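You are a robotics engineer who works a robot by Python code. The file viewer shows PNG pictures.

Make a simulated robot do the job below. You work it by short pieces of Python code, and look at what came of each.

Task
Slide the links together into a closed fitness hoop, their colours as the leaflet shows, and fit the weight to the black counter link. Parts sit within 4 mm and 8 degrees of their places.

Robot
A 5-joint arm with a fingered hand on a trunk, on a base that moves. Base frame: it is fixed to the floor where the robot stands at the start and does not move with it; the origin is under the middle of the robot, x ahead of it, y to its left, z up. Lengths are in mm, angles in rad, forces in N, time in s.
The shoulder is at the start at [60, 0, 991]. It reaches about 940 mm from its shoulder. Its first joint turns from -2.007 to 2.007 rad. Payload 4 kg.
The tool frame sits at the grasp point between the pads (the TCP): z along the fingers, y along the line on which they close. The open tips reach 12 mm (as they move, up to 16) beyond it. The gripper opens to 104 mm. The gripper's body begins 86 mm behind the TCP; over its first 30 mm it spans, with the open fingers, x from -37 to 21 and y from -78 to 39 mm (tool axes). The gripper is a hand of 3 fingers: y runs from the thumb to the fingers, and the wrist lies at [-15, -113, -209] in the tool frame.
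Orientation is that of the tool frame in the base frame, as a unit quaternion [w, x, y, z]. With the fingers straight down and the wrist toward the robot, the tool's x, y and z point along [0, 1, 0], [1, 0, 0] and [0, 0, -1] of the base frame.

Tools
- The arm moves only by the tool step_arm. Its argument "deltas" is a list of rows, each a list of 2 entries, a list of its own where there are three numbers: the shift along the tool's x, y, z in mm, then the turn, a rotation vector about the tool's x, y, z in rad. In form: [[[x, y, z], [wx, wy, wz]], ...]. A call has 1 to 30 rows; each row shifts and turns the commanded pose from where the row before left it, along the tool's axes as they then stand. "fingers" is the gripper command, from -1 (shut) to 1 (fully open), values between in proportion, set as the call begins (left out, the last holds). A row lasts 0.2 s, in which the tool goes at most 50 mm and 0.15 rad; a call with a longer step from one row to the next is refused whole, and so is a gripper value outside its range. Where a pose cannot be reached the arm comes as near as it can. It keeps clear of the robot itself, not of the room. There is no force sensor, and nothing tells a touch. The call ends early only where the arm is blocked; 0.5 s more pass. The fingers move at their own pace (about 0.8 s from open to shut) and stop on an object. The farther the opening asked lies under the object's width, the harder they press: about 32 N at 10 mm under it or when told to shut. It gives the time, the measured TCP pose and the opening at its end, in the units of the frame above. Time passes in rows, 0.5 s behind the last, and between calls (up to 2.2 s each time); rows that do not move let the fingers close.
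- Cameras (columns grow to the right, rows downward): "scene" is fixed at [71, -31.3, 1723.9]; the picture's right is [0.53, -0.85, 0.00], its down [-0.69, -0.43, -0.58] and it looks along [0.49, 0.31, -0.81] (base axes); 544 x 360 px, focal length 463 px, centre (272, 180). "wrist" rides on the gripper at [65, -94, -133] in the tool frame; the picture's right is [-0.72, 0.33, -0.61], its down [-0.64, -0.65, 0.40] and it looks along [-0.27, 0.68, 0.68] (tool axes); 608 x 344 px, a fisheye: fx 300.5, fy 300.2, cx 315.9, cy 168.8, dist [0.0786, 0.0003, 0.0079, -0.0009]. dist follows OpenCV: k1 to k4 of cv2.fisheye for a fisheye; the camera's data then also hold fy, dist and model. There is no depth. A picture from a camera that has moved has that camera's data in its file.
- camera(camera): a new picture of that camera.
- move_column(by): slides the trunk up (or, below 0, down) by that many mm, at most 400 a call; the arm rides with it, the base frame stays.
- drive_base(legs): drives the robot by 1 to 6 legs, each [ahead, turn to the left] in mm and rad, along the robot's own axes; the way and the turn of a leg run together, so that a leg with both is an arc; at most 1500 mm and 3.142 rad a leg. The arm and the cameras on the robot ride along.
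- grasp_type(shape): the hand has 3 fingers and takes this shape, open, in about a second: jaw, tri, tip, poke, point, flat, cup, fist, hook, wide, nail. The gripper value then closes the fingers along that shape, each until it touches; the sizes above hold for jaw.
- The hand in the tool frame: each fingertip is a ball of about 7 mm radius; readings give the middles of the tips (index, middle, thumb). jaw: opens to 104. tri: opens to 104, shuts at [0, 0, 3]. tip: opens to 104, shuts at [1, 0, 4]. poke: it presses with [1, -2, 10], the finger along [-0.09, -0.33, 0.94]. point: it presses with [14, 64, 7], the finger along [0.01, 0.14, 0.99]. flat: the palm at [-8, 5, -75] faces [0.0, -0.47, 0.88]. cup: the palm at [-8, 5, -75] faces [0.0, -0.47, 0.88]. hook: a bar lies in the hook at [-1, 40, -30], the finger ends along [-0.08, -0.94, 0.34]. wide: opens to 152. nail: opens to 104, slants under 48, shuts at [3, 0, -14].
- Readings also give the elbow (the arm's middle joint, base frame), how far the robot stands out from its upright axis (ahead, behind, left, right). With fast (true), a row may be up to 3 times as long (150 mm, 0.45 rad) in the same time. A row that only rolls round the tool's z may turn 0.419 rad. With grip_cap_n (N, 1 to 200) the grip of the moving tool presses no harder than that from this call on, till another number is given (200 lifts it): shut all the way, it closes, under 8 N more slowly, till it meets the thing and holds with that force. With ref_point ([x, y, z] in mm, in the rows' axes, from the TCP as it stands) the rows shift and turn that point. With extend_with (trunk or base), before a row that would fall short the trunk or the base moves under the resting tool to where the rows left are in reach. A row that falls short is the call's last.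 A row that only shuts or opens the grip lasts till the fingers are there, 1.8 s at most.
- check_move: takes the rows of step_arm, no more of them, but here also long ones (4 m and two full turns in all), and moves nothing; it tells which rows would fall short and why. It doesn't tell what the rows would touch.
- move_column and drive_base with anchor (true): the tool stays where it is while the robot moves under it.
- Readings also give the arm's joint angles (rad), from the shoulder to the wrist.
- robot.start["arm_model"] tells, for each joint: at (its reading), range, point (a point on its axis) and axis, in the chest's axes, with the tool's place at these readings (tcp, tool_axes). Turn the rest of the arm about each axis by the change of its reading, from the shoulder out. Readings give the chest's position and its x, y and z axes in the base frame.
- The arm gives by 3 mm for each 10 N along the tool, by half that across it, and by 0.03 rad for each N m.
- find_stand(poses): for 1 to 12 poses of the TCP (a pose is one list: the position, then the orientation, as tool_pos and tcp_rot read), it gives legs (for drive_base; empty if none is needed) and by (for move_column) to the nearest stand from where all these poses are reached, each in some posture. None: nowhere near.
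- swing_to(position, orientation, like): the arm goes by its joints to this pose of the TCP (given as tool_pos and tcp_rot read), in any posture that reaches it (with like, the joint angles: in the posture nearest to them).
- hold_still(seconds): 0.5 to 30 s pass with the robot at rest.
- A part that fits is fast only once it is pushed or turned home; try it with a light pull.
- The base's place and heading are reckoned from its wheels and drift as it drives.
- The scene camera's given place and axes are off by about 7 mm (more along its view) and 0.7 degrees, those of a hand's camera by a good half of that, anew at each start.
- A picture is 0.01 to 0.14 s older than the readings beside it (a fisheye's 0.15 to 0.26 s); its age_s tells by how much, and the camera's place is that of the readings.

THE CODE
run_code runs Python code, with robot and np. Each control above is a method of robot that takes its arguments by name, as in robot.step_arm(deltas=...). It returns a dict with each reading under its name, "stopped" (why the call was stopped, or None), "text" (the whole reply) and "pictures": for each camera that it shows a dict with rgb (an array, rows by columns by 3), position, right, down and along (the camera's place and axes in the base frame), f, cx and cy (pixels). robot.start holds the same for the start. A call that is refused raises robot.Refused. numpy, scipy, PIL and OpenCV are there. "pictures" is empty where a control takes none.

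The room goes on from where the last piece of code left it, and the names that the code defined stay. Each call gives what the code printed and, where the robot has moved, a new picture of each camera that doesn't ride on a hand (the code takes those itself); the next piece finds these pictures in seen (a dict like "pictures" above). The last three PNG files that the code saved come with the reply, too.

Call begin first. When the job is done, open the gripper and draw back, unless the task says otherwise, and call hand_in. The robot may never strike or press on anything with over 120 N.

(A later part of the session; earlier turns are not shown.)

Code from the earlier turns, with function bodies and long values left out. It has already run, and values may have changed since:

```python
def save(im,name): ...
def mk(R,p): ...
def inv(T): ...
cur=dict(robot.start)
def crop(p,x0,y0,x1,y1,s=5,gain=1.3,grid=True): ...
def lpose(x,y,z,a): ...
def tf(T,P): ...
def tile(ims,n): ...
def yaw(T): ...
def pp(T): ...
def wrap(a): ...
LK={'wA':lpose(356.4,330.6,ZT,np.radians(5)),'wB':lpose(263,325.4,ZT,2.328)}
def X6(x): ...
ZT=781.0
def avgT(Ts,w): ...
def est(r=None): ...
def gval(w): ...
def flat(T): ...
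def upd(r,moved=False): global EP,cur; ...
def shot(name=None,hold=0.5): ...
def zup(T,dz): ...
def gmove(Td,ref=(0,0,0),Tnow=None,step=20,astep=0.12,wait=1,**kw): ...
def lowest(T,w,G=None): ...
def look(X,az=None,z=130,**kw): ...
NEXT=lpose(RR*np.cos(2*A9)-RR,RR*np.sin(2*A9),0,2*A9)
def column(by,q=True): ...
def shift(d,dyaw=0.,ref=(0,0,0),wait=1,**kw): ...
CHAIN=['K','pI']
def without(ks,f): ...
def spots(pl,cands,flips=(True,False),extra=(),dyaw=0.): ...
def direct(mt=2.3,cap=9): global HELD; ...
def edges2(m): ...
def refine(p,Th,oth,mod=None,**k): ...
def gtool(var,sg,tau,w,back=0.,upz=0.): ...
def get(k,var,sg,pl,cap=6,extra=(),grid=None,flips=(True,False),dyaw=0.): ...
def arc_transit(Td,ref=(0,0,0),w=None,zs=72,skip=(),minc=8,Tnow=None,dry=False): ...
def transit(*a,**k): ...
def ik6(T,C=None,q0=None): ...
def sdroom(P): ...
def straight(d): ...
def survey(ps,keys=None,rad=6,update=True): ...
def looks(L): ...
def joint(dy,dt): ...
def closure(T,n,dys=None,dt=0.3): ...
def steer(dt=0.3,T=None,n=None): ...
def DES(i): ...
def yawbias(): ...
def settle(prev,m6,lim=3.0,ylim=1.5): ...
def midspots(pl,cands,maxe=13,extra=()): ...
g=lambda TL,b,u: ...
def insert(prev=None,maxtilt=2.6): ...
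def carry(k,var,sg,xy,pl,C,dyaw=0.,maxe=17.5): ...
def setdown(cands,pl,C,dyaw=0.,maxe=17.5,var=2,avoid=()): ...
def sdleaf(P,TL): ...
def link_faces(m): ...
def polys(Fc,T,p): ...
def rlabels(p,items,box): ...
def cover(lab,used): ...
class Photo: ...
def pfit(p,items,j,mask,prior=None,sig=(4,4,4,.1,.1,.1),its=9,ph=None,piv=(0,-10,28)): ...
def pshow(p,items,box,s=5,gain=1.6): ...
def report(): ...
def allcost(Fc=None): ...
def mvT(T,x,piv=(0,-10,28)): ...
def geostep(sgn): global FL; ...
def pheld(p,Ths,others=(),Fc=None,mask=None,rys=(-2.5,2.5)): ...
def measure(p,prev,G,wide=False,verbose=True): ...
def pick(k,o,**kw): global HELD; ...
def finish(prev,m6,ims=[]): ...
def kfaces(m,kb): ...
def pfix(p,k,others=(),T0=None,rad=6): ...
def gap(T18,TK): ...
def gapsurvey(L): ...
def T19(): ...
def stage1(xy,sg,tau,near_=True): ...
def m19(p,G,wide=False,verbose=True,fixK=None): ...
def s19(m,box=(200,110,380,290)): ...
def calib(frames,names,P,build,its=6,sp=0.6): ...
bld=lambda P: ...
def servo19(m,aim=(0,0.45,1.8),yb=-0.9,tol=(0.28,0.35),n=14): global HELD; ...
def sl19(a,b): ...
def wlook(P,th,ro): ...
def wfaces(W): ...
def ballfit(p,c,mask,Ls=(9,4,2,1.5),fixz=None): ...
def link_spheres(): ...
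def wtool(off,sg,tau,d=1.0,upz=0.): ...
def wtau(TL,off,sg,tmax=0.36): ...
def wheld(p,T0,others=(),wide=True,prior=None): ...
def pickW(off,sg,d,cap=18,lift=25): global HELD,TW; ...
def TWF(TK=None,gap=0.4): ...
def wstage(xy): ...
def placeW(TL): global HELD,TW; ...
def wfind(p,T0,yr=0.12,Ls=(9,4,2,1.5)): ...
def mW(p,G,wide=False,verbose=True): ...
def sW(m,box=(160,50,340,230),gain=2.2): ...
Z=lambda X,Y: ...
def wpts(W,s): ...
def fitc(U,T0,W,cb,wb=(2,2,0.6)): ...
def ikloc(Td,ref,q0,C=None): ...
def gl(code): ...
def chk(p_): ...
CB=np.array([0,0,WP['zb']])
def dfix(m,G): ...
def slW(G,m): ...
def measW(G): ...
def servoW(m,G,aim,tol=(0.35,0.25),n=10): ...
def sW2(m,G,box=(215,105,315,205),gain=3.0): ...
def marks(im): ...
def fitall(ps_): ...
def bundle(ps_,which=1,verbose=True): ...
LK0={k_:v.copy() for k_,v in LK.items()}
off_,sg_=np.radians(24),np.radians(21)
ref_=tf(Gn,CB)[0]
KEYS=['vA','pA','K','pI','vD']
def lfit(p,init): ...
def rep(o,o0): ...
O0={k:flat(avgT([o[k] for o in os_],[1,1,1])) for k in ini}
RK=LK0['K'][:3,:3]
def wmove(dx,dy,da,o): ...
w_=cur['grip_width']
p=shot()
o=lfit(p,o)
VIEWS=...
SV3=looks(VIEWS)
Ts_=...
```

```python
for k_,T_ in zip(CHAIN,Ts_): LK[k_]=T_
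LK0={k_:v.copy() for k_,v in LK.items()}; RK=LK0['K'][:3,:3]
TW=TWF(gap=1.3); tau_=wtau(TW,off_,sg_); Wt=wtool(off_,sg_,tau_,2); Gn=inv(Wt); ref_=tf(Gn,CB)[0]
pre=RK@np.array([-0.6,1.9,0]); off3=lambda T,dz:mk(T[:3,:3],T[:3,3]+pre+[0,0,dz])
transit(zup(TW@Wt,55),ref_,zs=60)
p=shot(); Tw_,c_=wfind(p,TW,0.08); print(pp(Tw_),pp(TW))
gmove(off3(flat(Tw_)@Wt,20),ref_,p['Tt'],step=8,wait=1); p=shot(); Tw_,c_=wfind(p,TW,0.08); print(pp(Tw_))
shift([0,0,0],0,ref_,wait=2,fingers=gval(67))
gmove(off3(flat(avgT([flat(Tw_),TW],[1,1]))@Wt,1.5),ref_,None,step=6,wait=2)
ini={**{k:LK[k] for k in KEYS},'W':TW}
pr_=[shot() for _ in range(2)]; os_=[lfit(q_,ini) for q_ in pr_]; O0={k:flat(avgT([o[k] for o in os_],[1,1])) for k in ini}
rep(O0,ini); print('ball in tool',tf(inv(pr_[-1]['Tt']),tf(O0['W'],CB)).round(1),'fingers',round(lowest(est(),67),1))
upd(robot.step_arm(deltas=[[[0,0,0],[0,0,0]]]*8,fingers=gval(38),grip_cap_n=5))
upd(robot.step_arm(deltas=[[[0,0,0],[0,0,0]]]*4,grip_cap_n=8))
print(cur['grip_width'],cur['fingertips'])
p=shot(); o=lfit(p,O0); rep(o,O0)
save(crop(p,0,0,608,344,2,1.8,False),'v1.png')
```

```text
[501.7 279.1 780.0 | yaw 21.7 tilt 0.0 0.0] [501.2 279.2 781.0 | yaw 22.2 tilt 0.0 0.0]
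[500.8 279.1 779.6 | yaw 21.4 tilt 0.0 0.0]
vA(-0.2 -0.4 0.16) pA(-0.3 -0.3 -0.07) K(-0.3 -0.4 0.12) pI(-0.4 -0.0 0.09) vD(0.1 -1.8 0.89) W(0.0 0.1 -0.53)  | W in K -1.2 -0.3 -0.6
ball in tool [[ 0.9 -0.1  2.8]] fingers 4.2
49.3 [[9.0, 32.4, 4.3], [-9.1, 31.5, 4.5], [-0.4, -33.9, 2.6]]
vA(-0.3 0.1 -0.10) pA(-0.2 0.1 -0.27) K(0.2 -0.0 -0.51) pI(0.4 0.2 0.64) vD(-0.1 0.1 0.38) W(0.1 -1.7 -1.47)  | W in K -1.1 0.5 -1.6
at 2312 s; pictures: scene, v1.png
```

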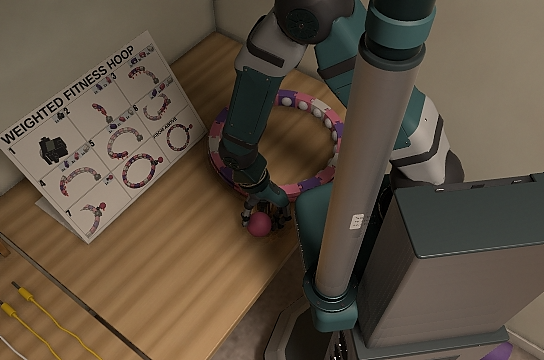

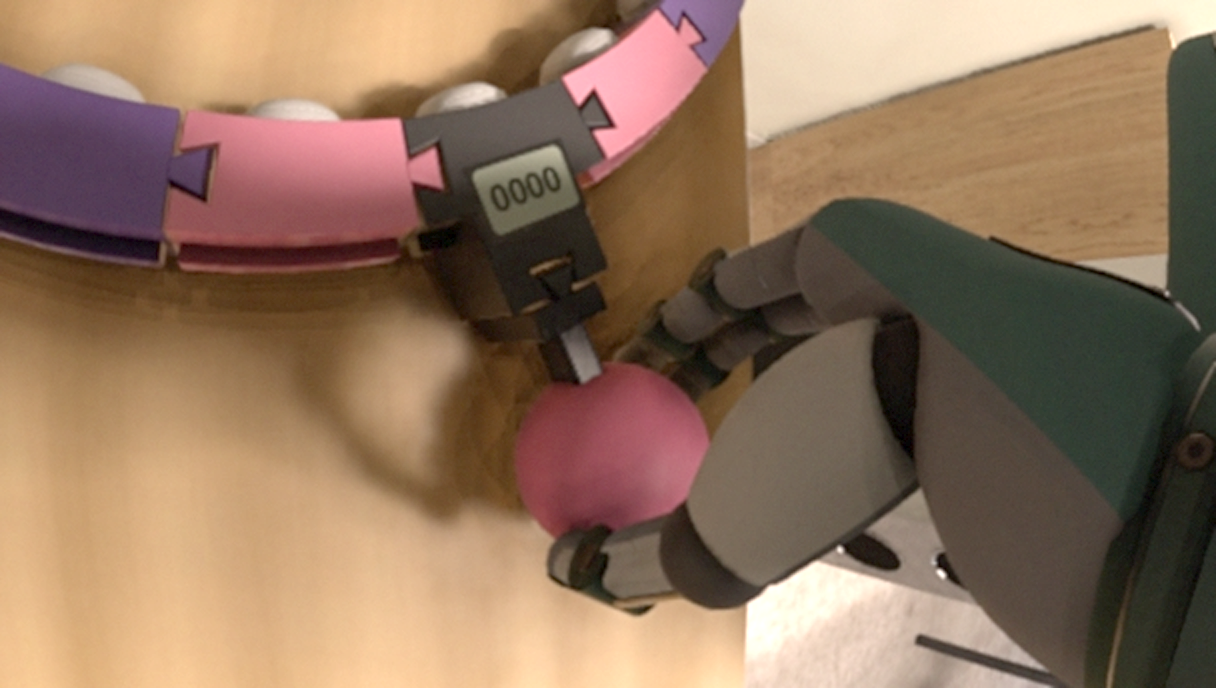

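```python
p,o=wmove(-1.5,1.3,0.9,o)
p,o=wmove(-1.2,0.2,0.2,o)
```

```text
vA(-0.8 1.0 -0.12) pA(-1.2 0.8 1.02) K(-1.7 0.8 -0.80) pI(-0.7 0.9 -0.73) vD(-0.7 1.2 0.31) W(-1.9 -0.3 -0.57)  | W in K -1.0 -0.5 -0.4
vA(-0.6 0.0 0.05) pA(-1.0 0.1 1.24) K(-1.7 0.1 -0.99) pI(-0.5 -0.0 -0.88) vD(-0.4 0.7 0.17) W(-2.2 -1.1 -0.52)  | W in K -0.7 -0.8 -0.2
at 2315 s; pictures: scene
```

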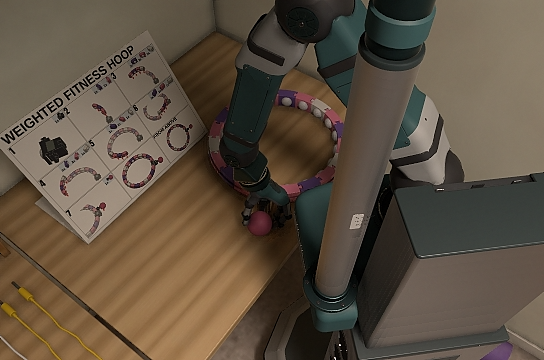

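```python
for it_ in range(4):
    ea_=-0.25-np.degrees(wrap(yaw(o['K'])-yaw(O0['K'])))
    if abs(ea_)<0.2: break
    p,o=wmove(0,ea_*1.4,ea_*0.7,o)
```

```text
vA(-0.5 0.5 -0.18) pA(-1.0 0.2 1.14) K(-1.6 0.1 -0.93) pI(-0.4 0.3 -0.93) vD(-0.2 0.5 0.27) W(-2.3 -0.9 -0.77)  | W in K -0.5 -0.8 -0.5
vA(-0.6 0.3 -0.10) pA(-1.1 0.1 1.20) K(-1.6 0.1 -0.70) pI(-0.6 0.3 -0.82) vD(-0.3 0.8 0.01) W(-2.4 -0.4 -0.52)  | W in K -0.4 -1.0 -0.5
vA(-0.5 -0.2 -0.19) pA(-1.0 -0.4 1.15) K(-1.5 -0.2 0.21) pI(-0.6 -0.4 -0.76) vD(-0.3 -0.2 0.29) W(-1.8 0.4 0.80)  | W in K -0.9 -0.6 -0.1
vA(-0.6 -0.2 -0.09) pA(-1.1 -0.4 1.10) K(-1.5 -0.2 0.03) pI(-0.6 -0.4 -0.72) vD(-0.4 -0.2 0.18) W(-1.8 0.5 0.66)  | W in K -0.9 -1.1 -0.0
at 2320 s; pictures: scene
```

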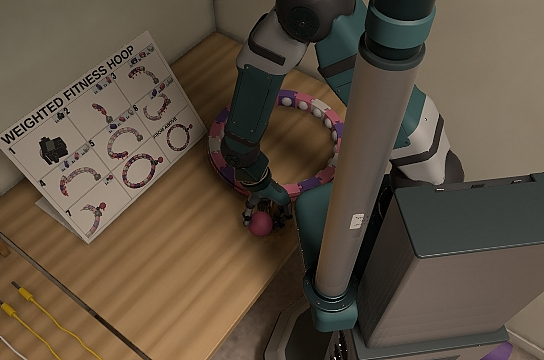

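```python
upd(robot.step_arm(deltas=[[[0,0,0],[0,0,0]]]*3,grip_cap_n=3))
w_=cur['grip_width']
upd(robot.step_arm(deltas=[[[0,0,0],[0,0,0]]]*5,fingers=gval(w_+12))); p=shot(); o=lfit(p,o); rep(o,O0); print(cur['grip_width'],round(lowest(est(),cur['grip_width']),1))
shift([0,0,3.5],0,ref_,wait=2,fingers=gval(w_+22)); p=shot(); o=lfit(p,o); rep(o,O0)
shift([0,0,62],0,ref_)
for k_ in KEYS: LK[k_]=o[k_]
TW=o['W']
SV4=looks(VIEWS)
for w2_ in (0,1): Ts_,D_=bundle(SV4,w2_)
J_=[inv(Ts_[i_]@NEXT)@Ts_[(i_+1)%20] for i_ in range(20)]
print('joint mm ',np.array([np.linalg.norm(x[:2,3]) for x in J_]).round(1)); print('joint deg',np.degrees([yaw(x) for x in J_]).round(1))
zz={}
for q_ in SV4:
    for k_,v in q_['obs'].items(): zz.setdefault(k_,[]).append(v[1][2,3]-ZT)
print('z',[round(float(np.mean(zz[k_])),1) for k_ in CHAIN])
for q_ in (SV4[0],SV4[2],SV4[-1]):
    Tk_=q_['obs']['K'][1]; Tw_,c_=wfind(q_,TWF(flat(Tk_)),0.08); print('weight vs its place',pp(inv(TWF(lpose(*Tk_[:3,3],yaw(Tk_))))@Tw_))
save(tile([crop(SV4[i_],0,0,460,344,2,1.5,False) for i_ in (0,5,7,10)],2),'v1.png')
```

```text
vA(-0.5 -0.1 -0.18) pA(-1.0 -0.4 1.12) K(-1.4 -0.4 0.01) pI(-0.6 -0.4 -0.74) vD(-0.5 -0.1 0.31) W(-1.7 0.5 0.43)  | W in K -0.9 -1.3 -0.2
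64.2 4.0
vA(-0.5 0.6 -0.19) pA(-0.8 0.4 1.03) K(-1.2 0.4 -0.27) pI(-0.2 0.5 -1.02) vD(-0.1 0.8 -0.16) W(-1.4 1.3 0.25)  | W in K -1.0 -1.7 -0.1
n 155 rms pos 0.19 yaw 0.36 K yaw res [ 0.6  -0.08  0.08  0.2  -0.12 -0.37  0.48 -0.21  0.02 -0.52 -0.11  0.16]
 radial  [ 0.   0.7  1.2  1.4  1.9  1.9  1.4  1.   0.7  1.2  1.4 -0.1 -1.2 -1.9 -1.2 -1.5 -1.9 -2.5 -2.5 -1. ]
 lateral [ 0.  -0.3  0.   1.   0.9  1.8  2.4  1.6  0.8  0.5  0.7  0.8  0.6  0.3  0.2  0.3 -0.   0.7  1.   0.4]
 max 2.8; best K turn -0.38 deg -> max 2.0
n 155 rms pos 0.17 yaw 0.29 K yaw res [ 0.25 -0.43 -0.12 -0.29  0.14 -0.07 -0.26  0.33  0.15  0.42  0.16 -0.3 ]
 radial  [ 0.   0.4  0.6  0.6  1.1  1.   0.6  0.1  0.1  1.   1.4  0.2 -0.8 -1.4 -0.4 -0.7 -1.3 -2.  -2.1 -0.8]
 lateral [ 0.  -0.3  0.1  0.8  0.6  1.2  1.4  0.5 -0.7 -1.2 -1.  -1.2 -1.1 -0.8 -0.6 -0.5 -0.7  0.1  0.6  0.1]
 max 2.1; best K turn -0.08 deg -> max 2.0
joint mm  [0.5 0.3 0.5 0.6 0.2 0.8 1.1 0.9 0.2 0.2 0.6 0.6 0.7 0.8 0.5 0.7 0.4 0.9 0.2 0.5]
joint deg [-0.1 -0.2 -0.1 -0.2 -0.4  0.8  1.4 -0.4 -0.3 -1.1 -0.2  0.1  1.2  0.  -0.3  0.5  0.7 -2.6 -0.2  1.5]
z [-0.3, -0.0, -0.1, 0.1, -0.1, -0.1, -0.2, -0.1, -0.4, -0.6, -0.4, -0.3, -0.3, -0.4, -0.4, -0.7, -0.3, -0.6, -0.4, -0.2]
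weight vs its place [-0.3 -1.1 -1.4 | yaw 0.6 tilt 0.0 0.0]
weight vs its place [-0.3 -1.7 -0.8 | yaw 1.4 tilt 0.0 0.0]
weight vs its place [-0.9 -2.0 -2.6 | yaw 1.0 tilt 0.0 0.0]
at 2358 s; pictures: scene, v1.png
```

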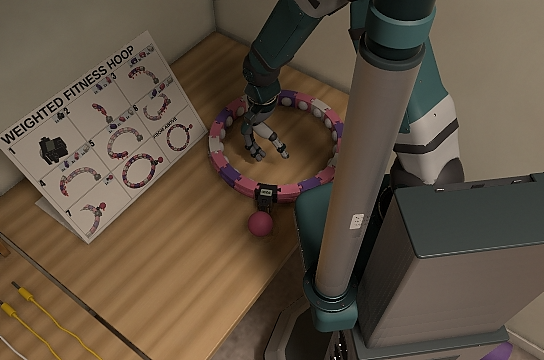

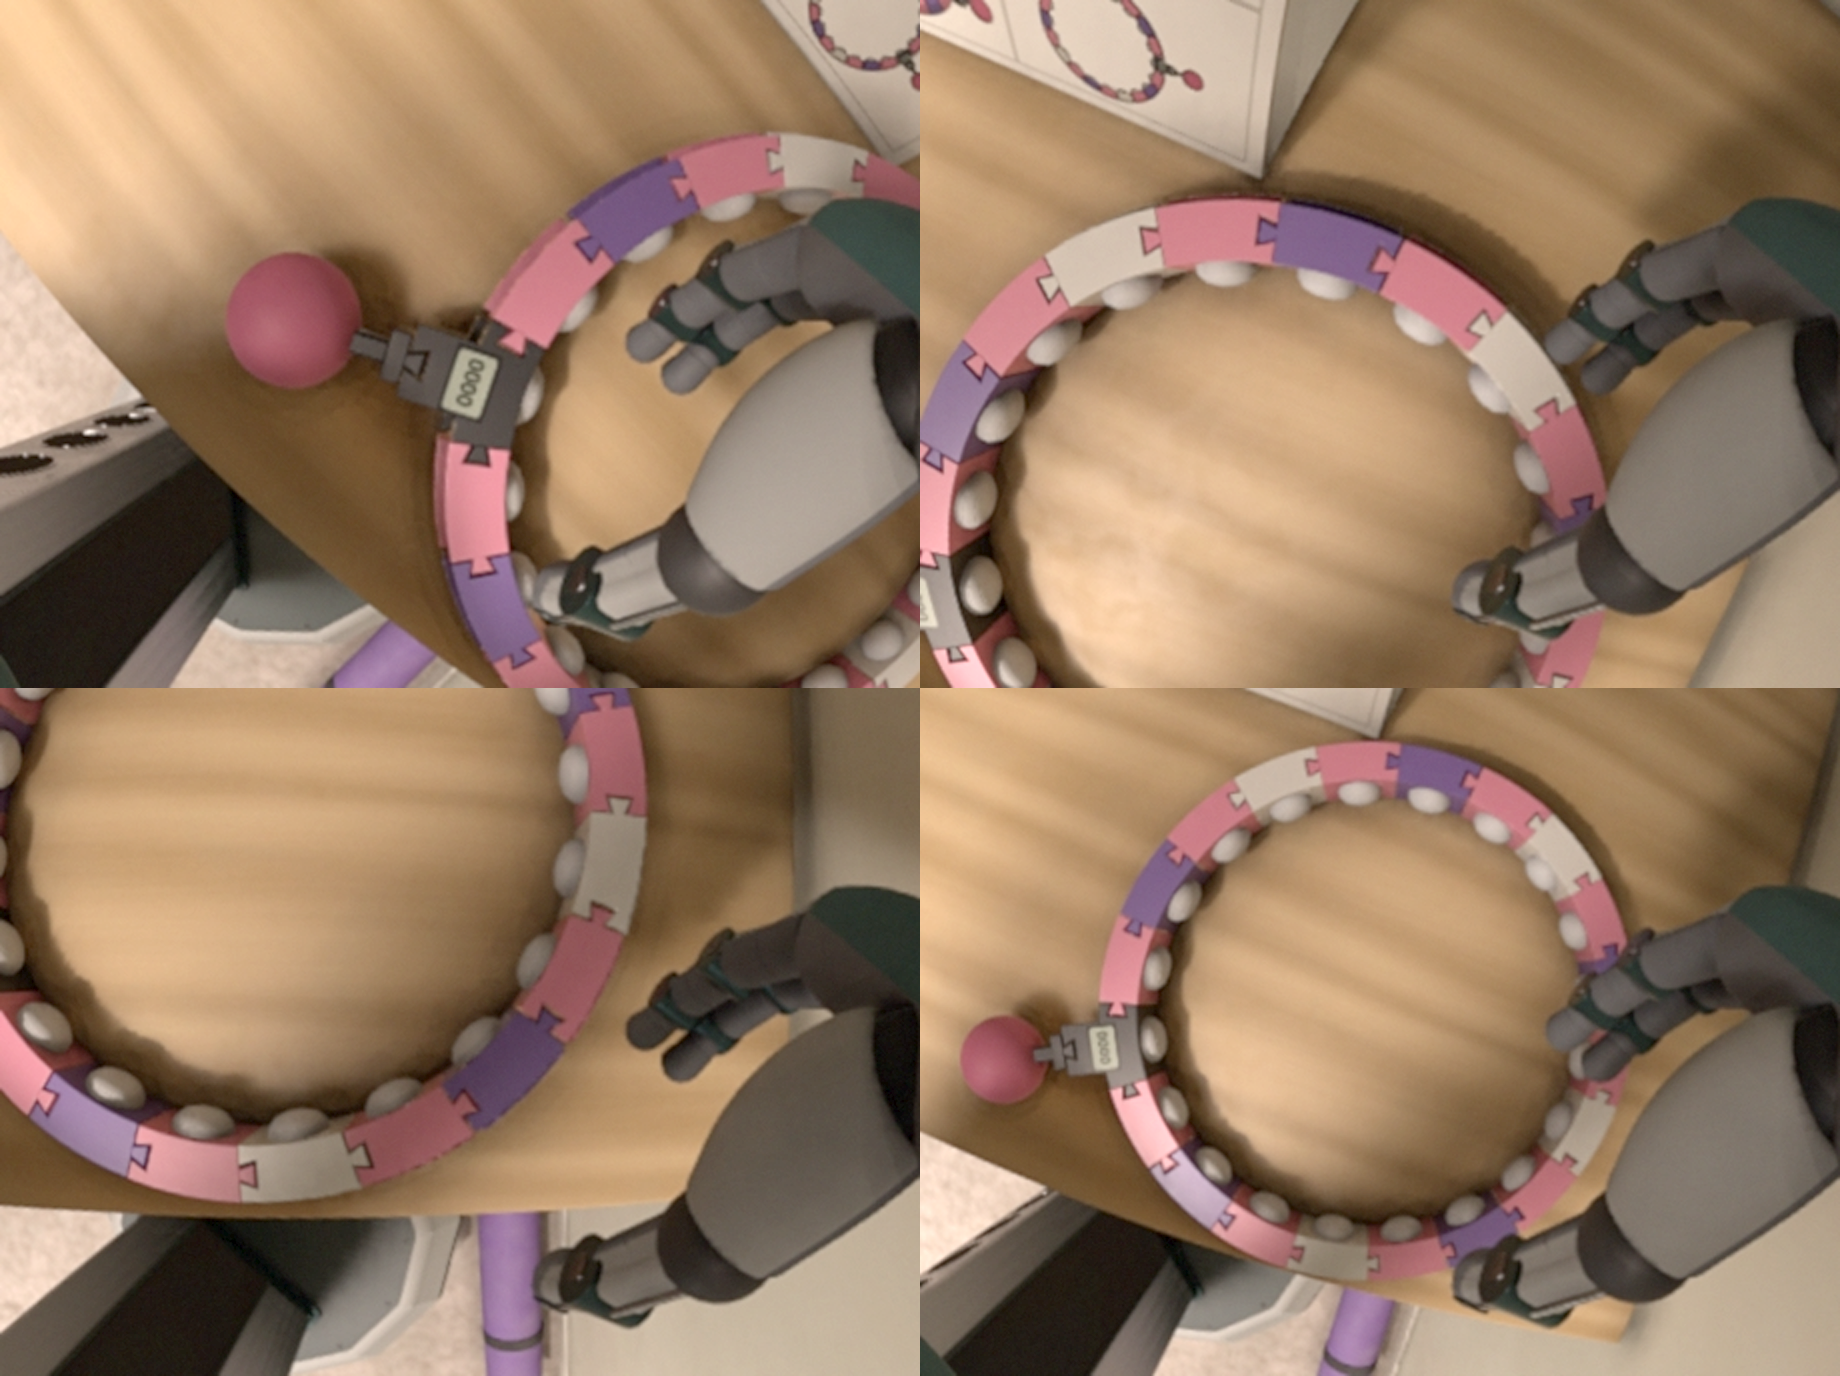

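```python
p=look((430,330),z=260)
upd(robot.step_arm(deltas=[[[0,0,0],[0,0,0]]]*5,fingers=1.0))
column(80)
p=shot(hold=2.0); print(cur['tool_pos'],cur['grip_width'])
save(crop(p,0,0,608,344,2,1.4,False),'v1.png')
sc_=robot.camera(camera='scene')['pictures']['scene']; save(crop(sc_,170,60,370,260,5,1.5,False),'v2.png')
```

```text
[465.4, 368.1, 1123.6] 102.9
at 2366 s; pictures: scene, v1.png, v2.png
```

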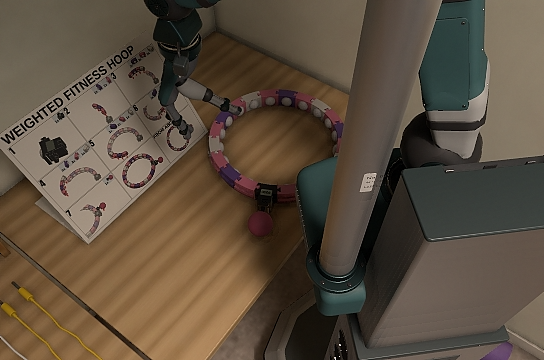

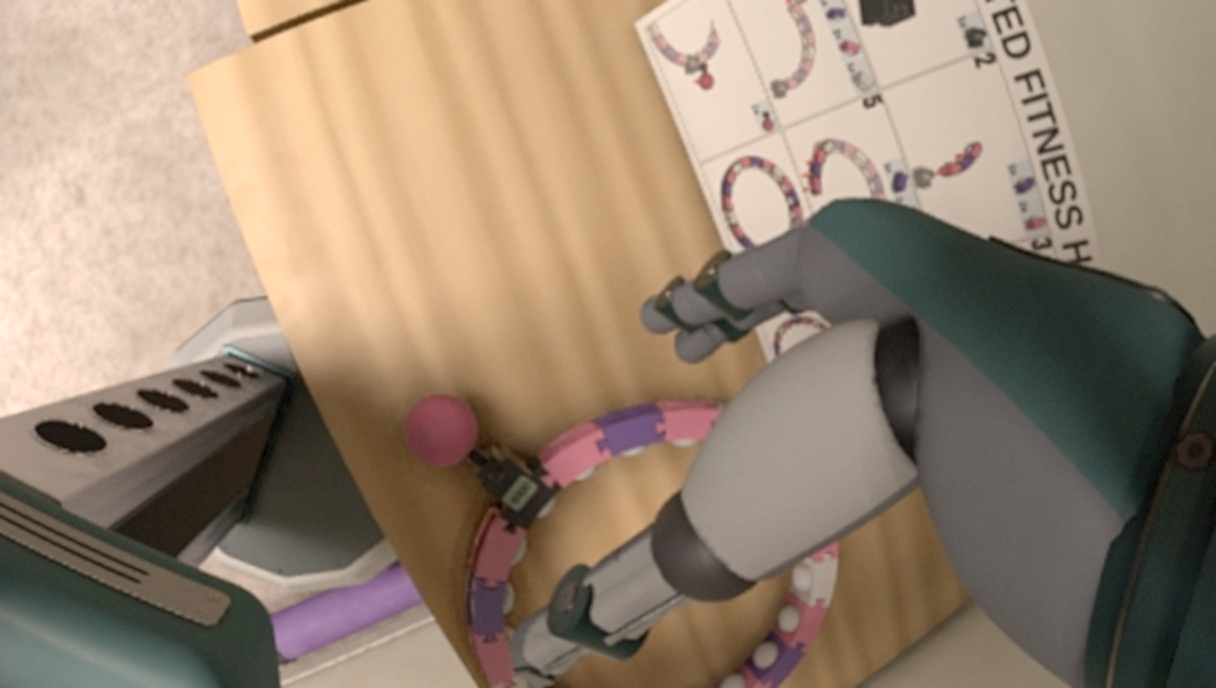

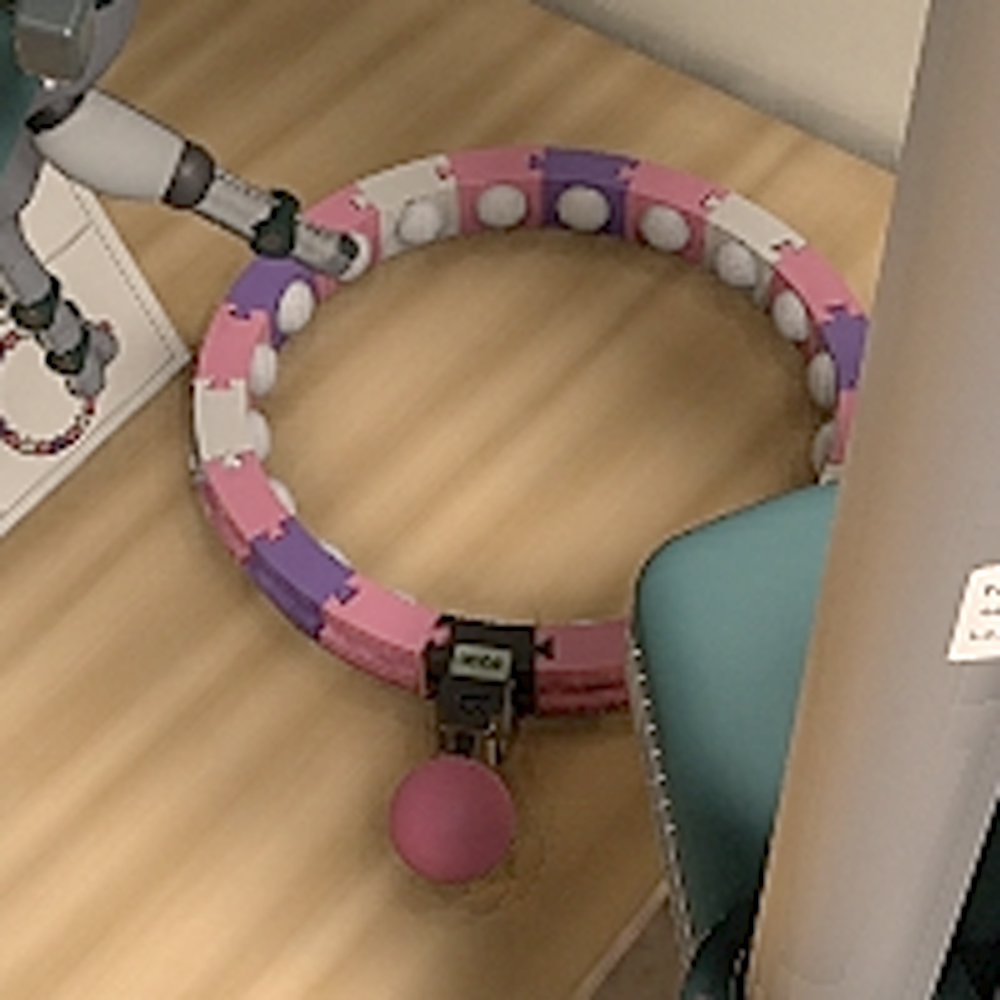

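Request:
hand_in()

```text
Handed in.
```

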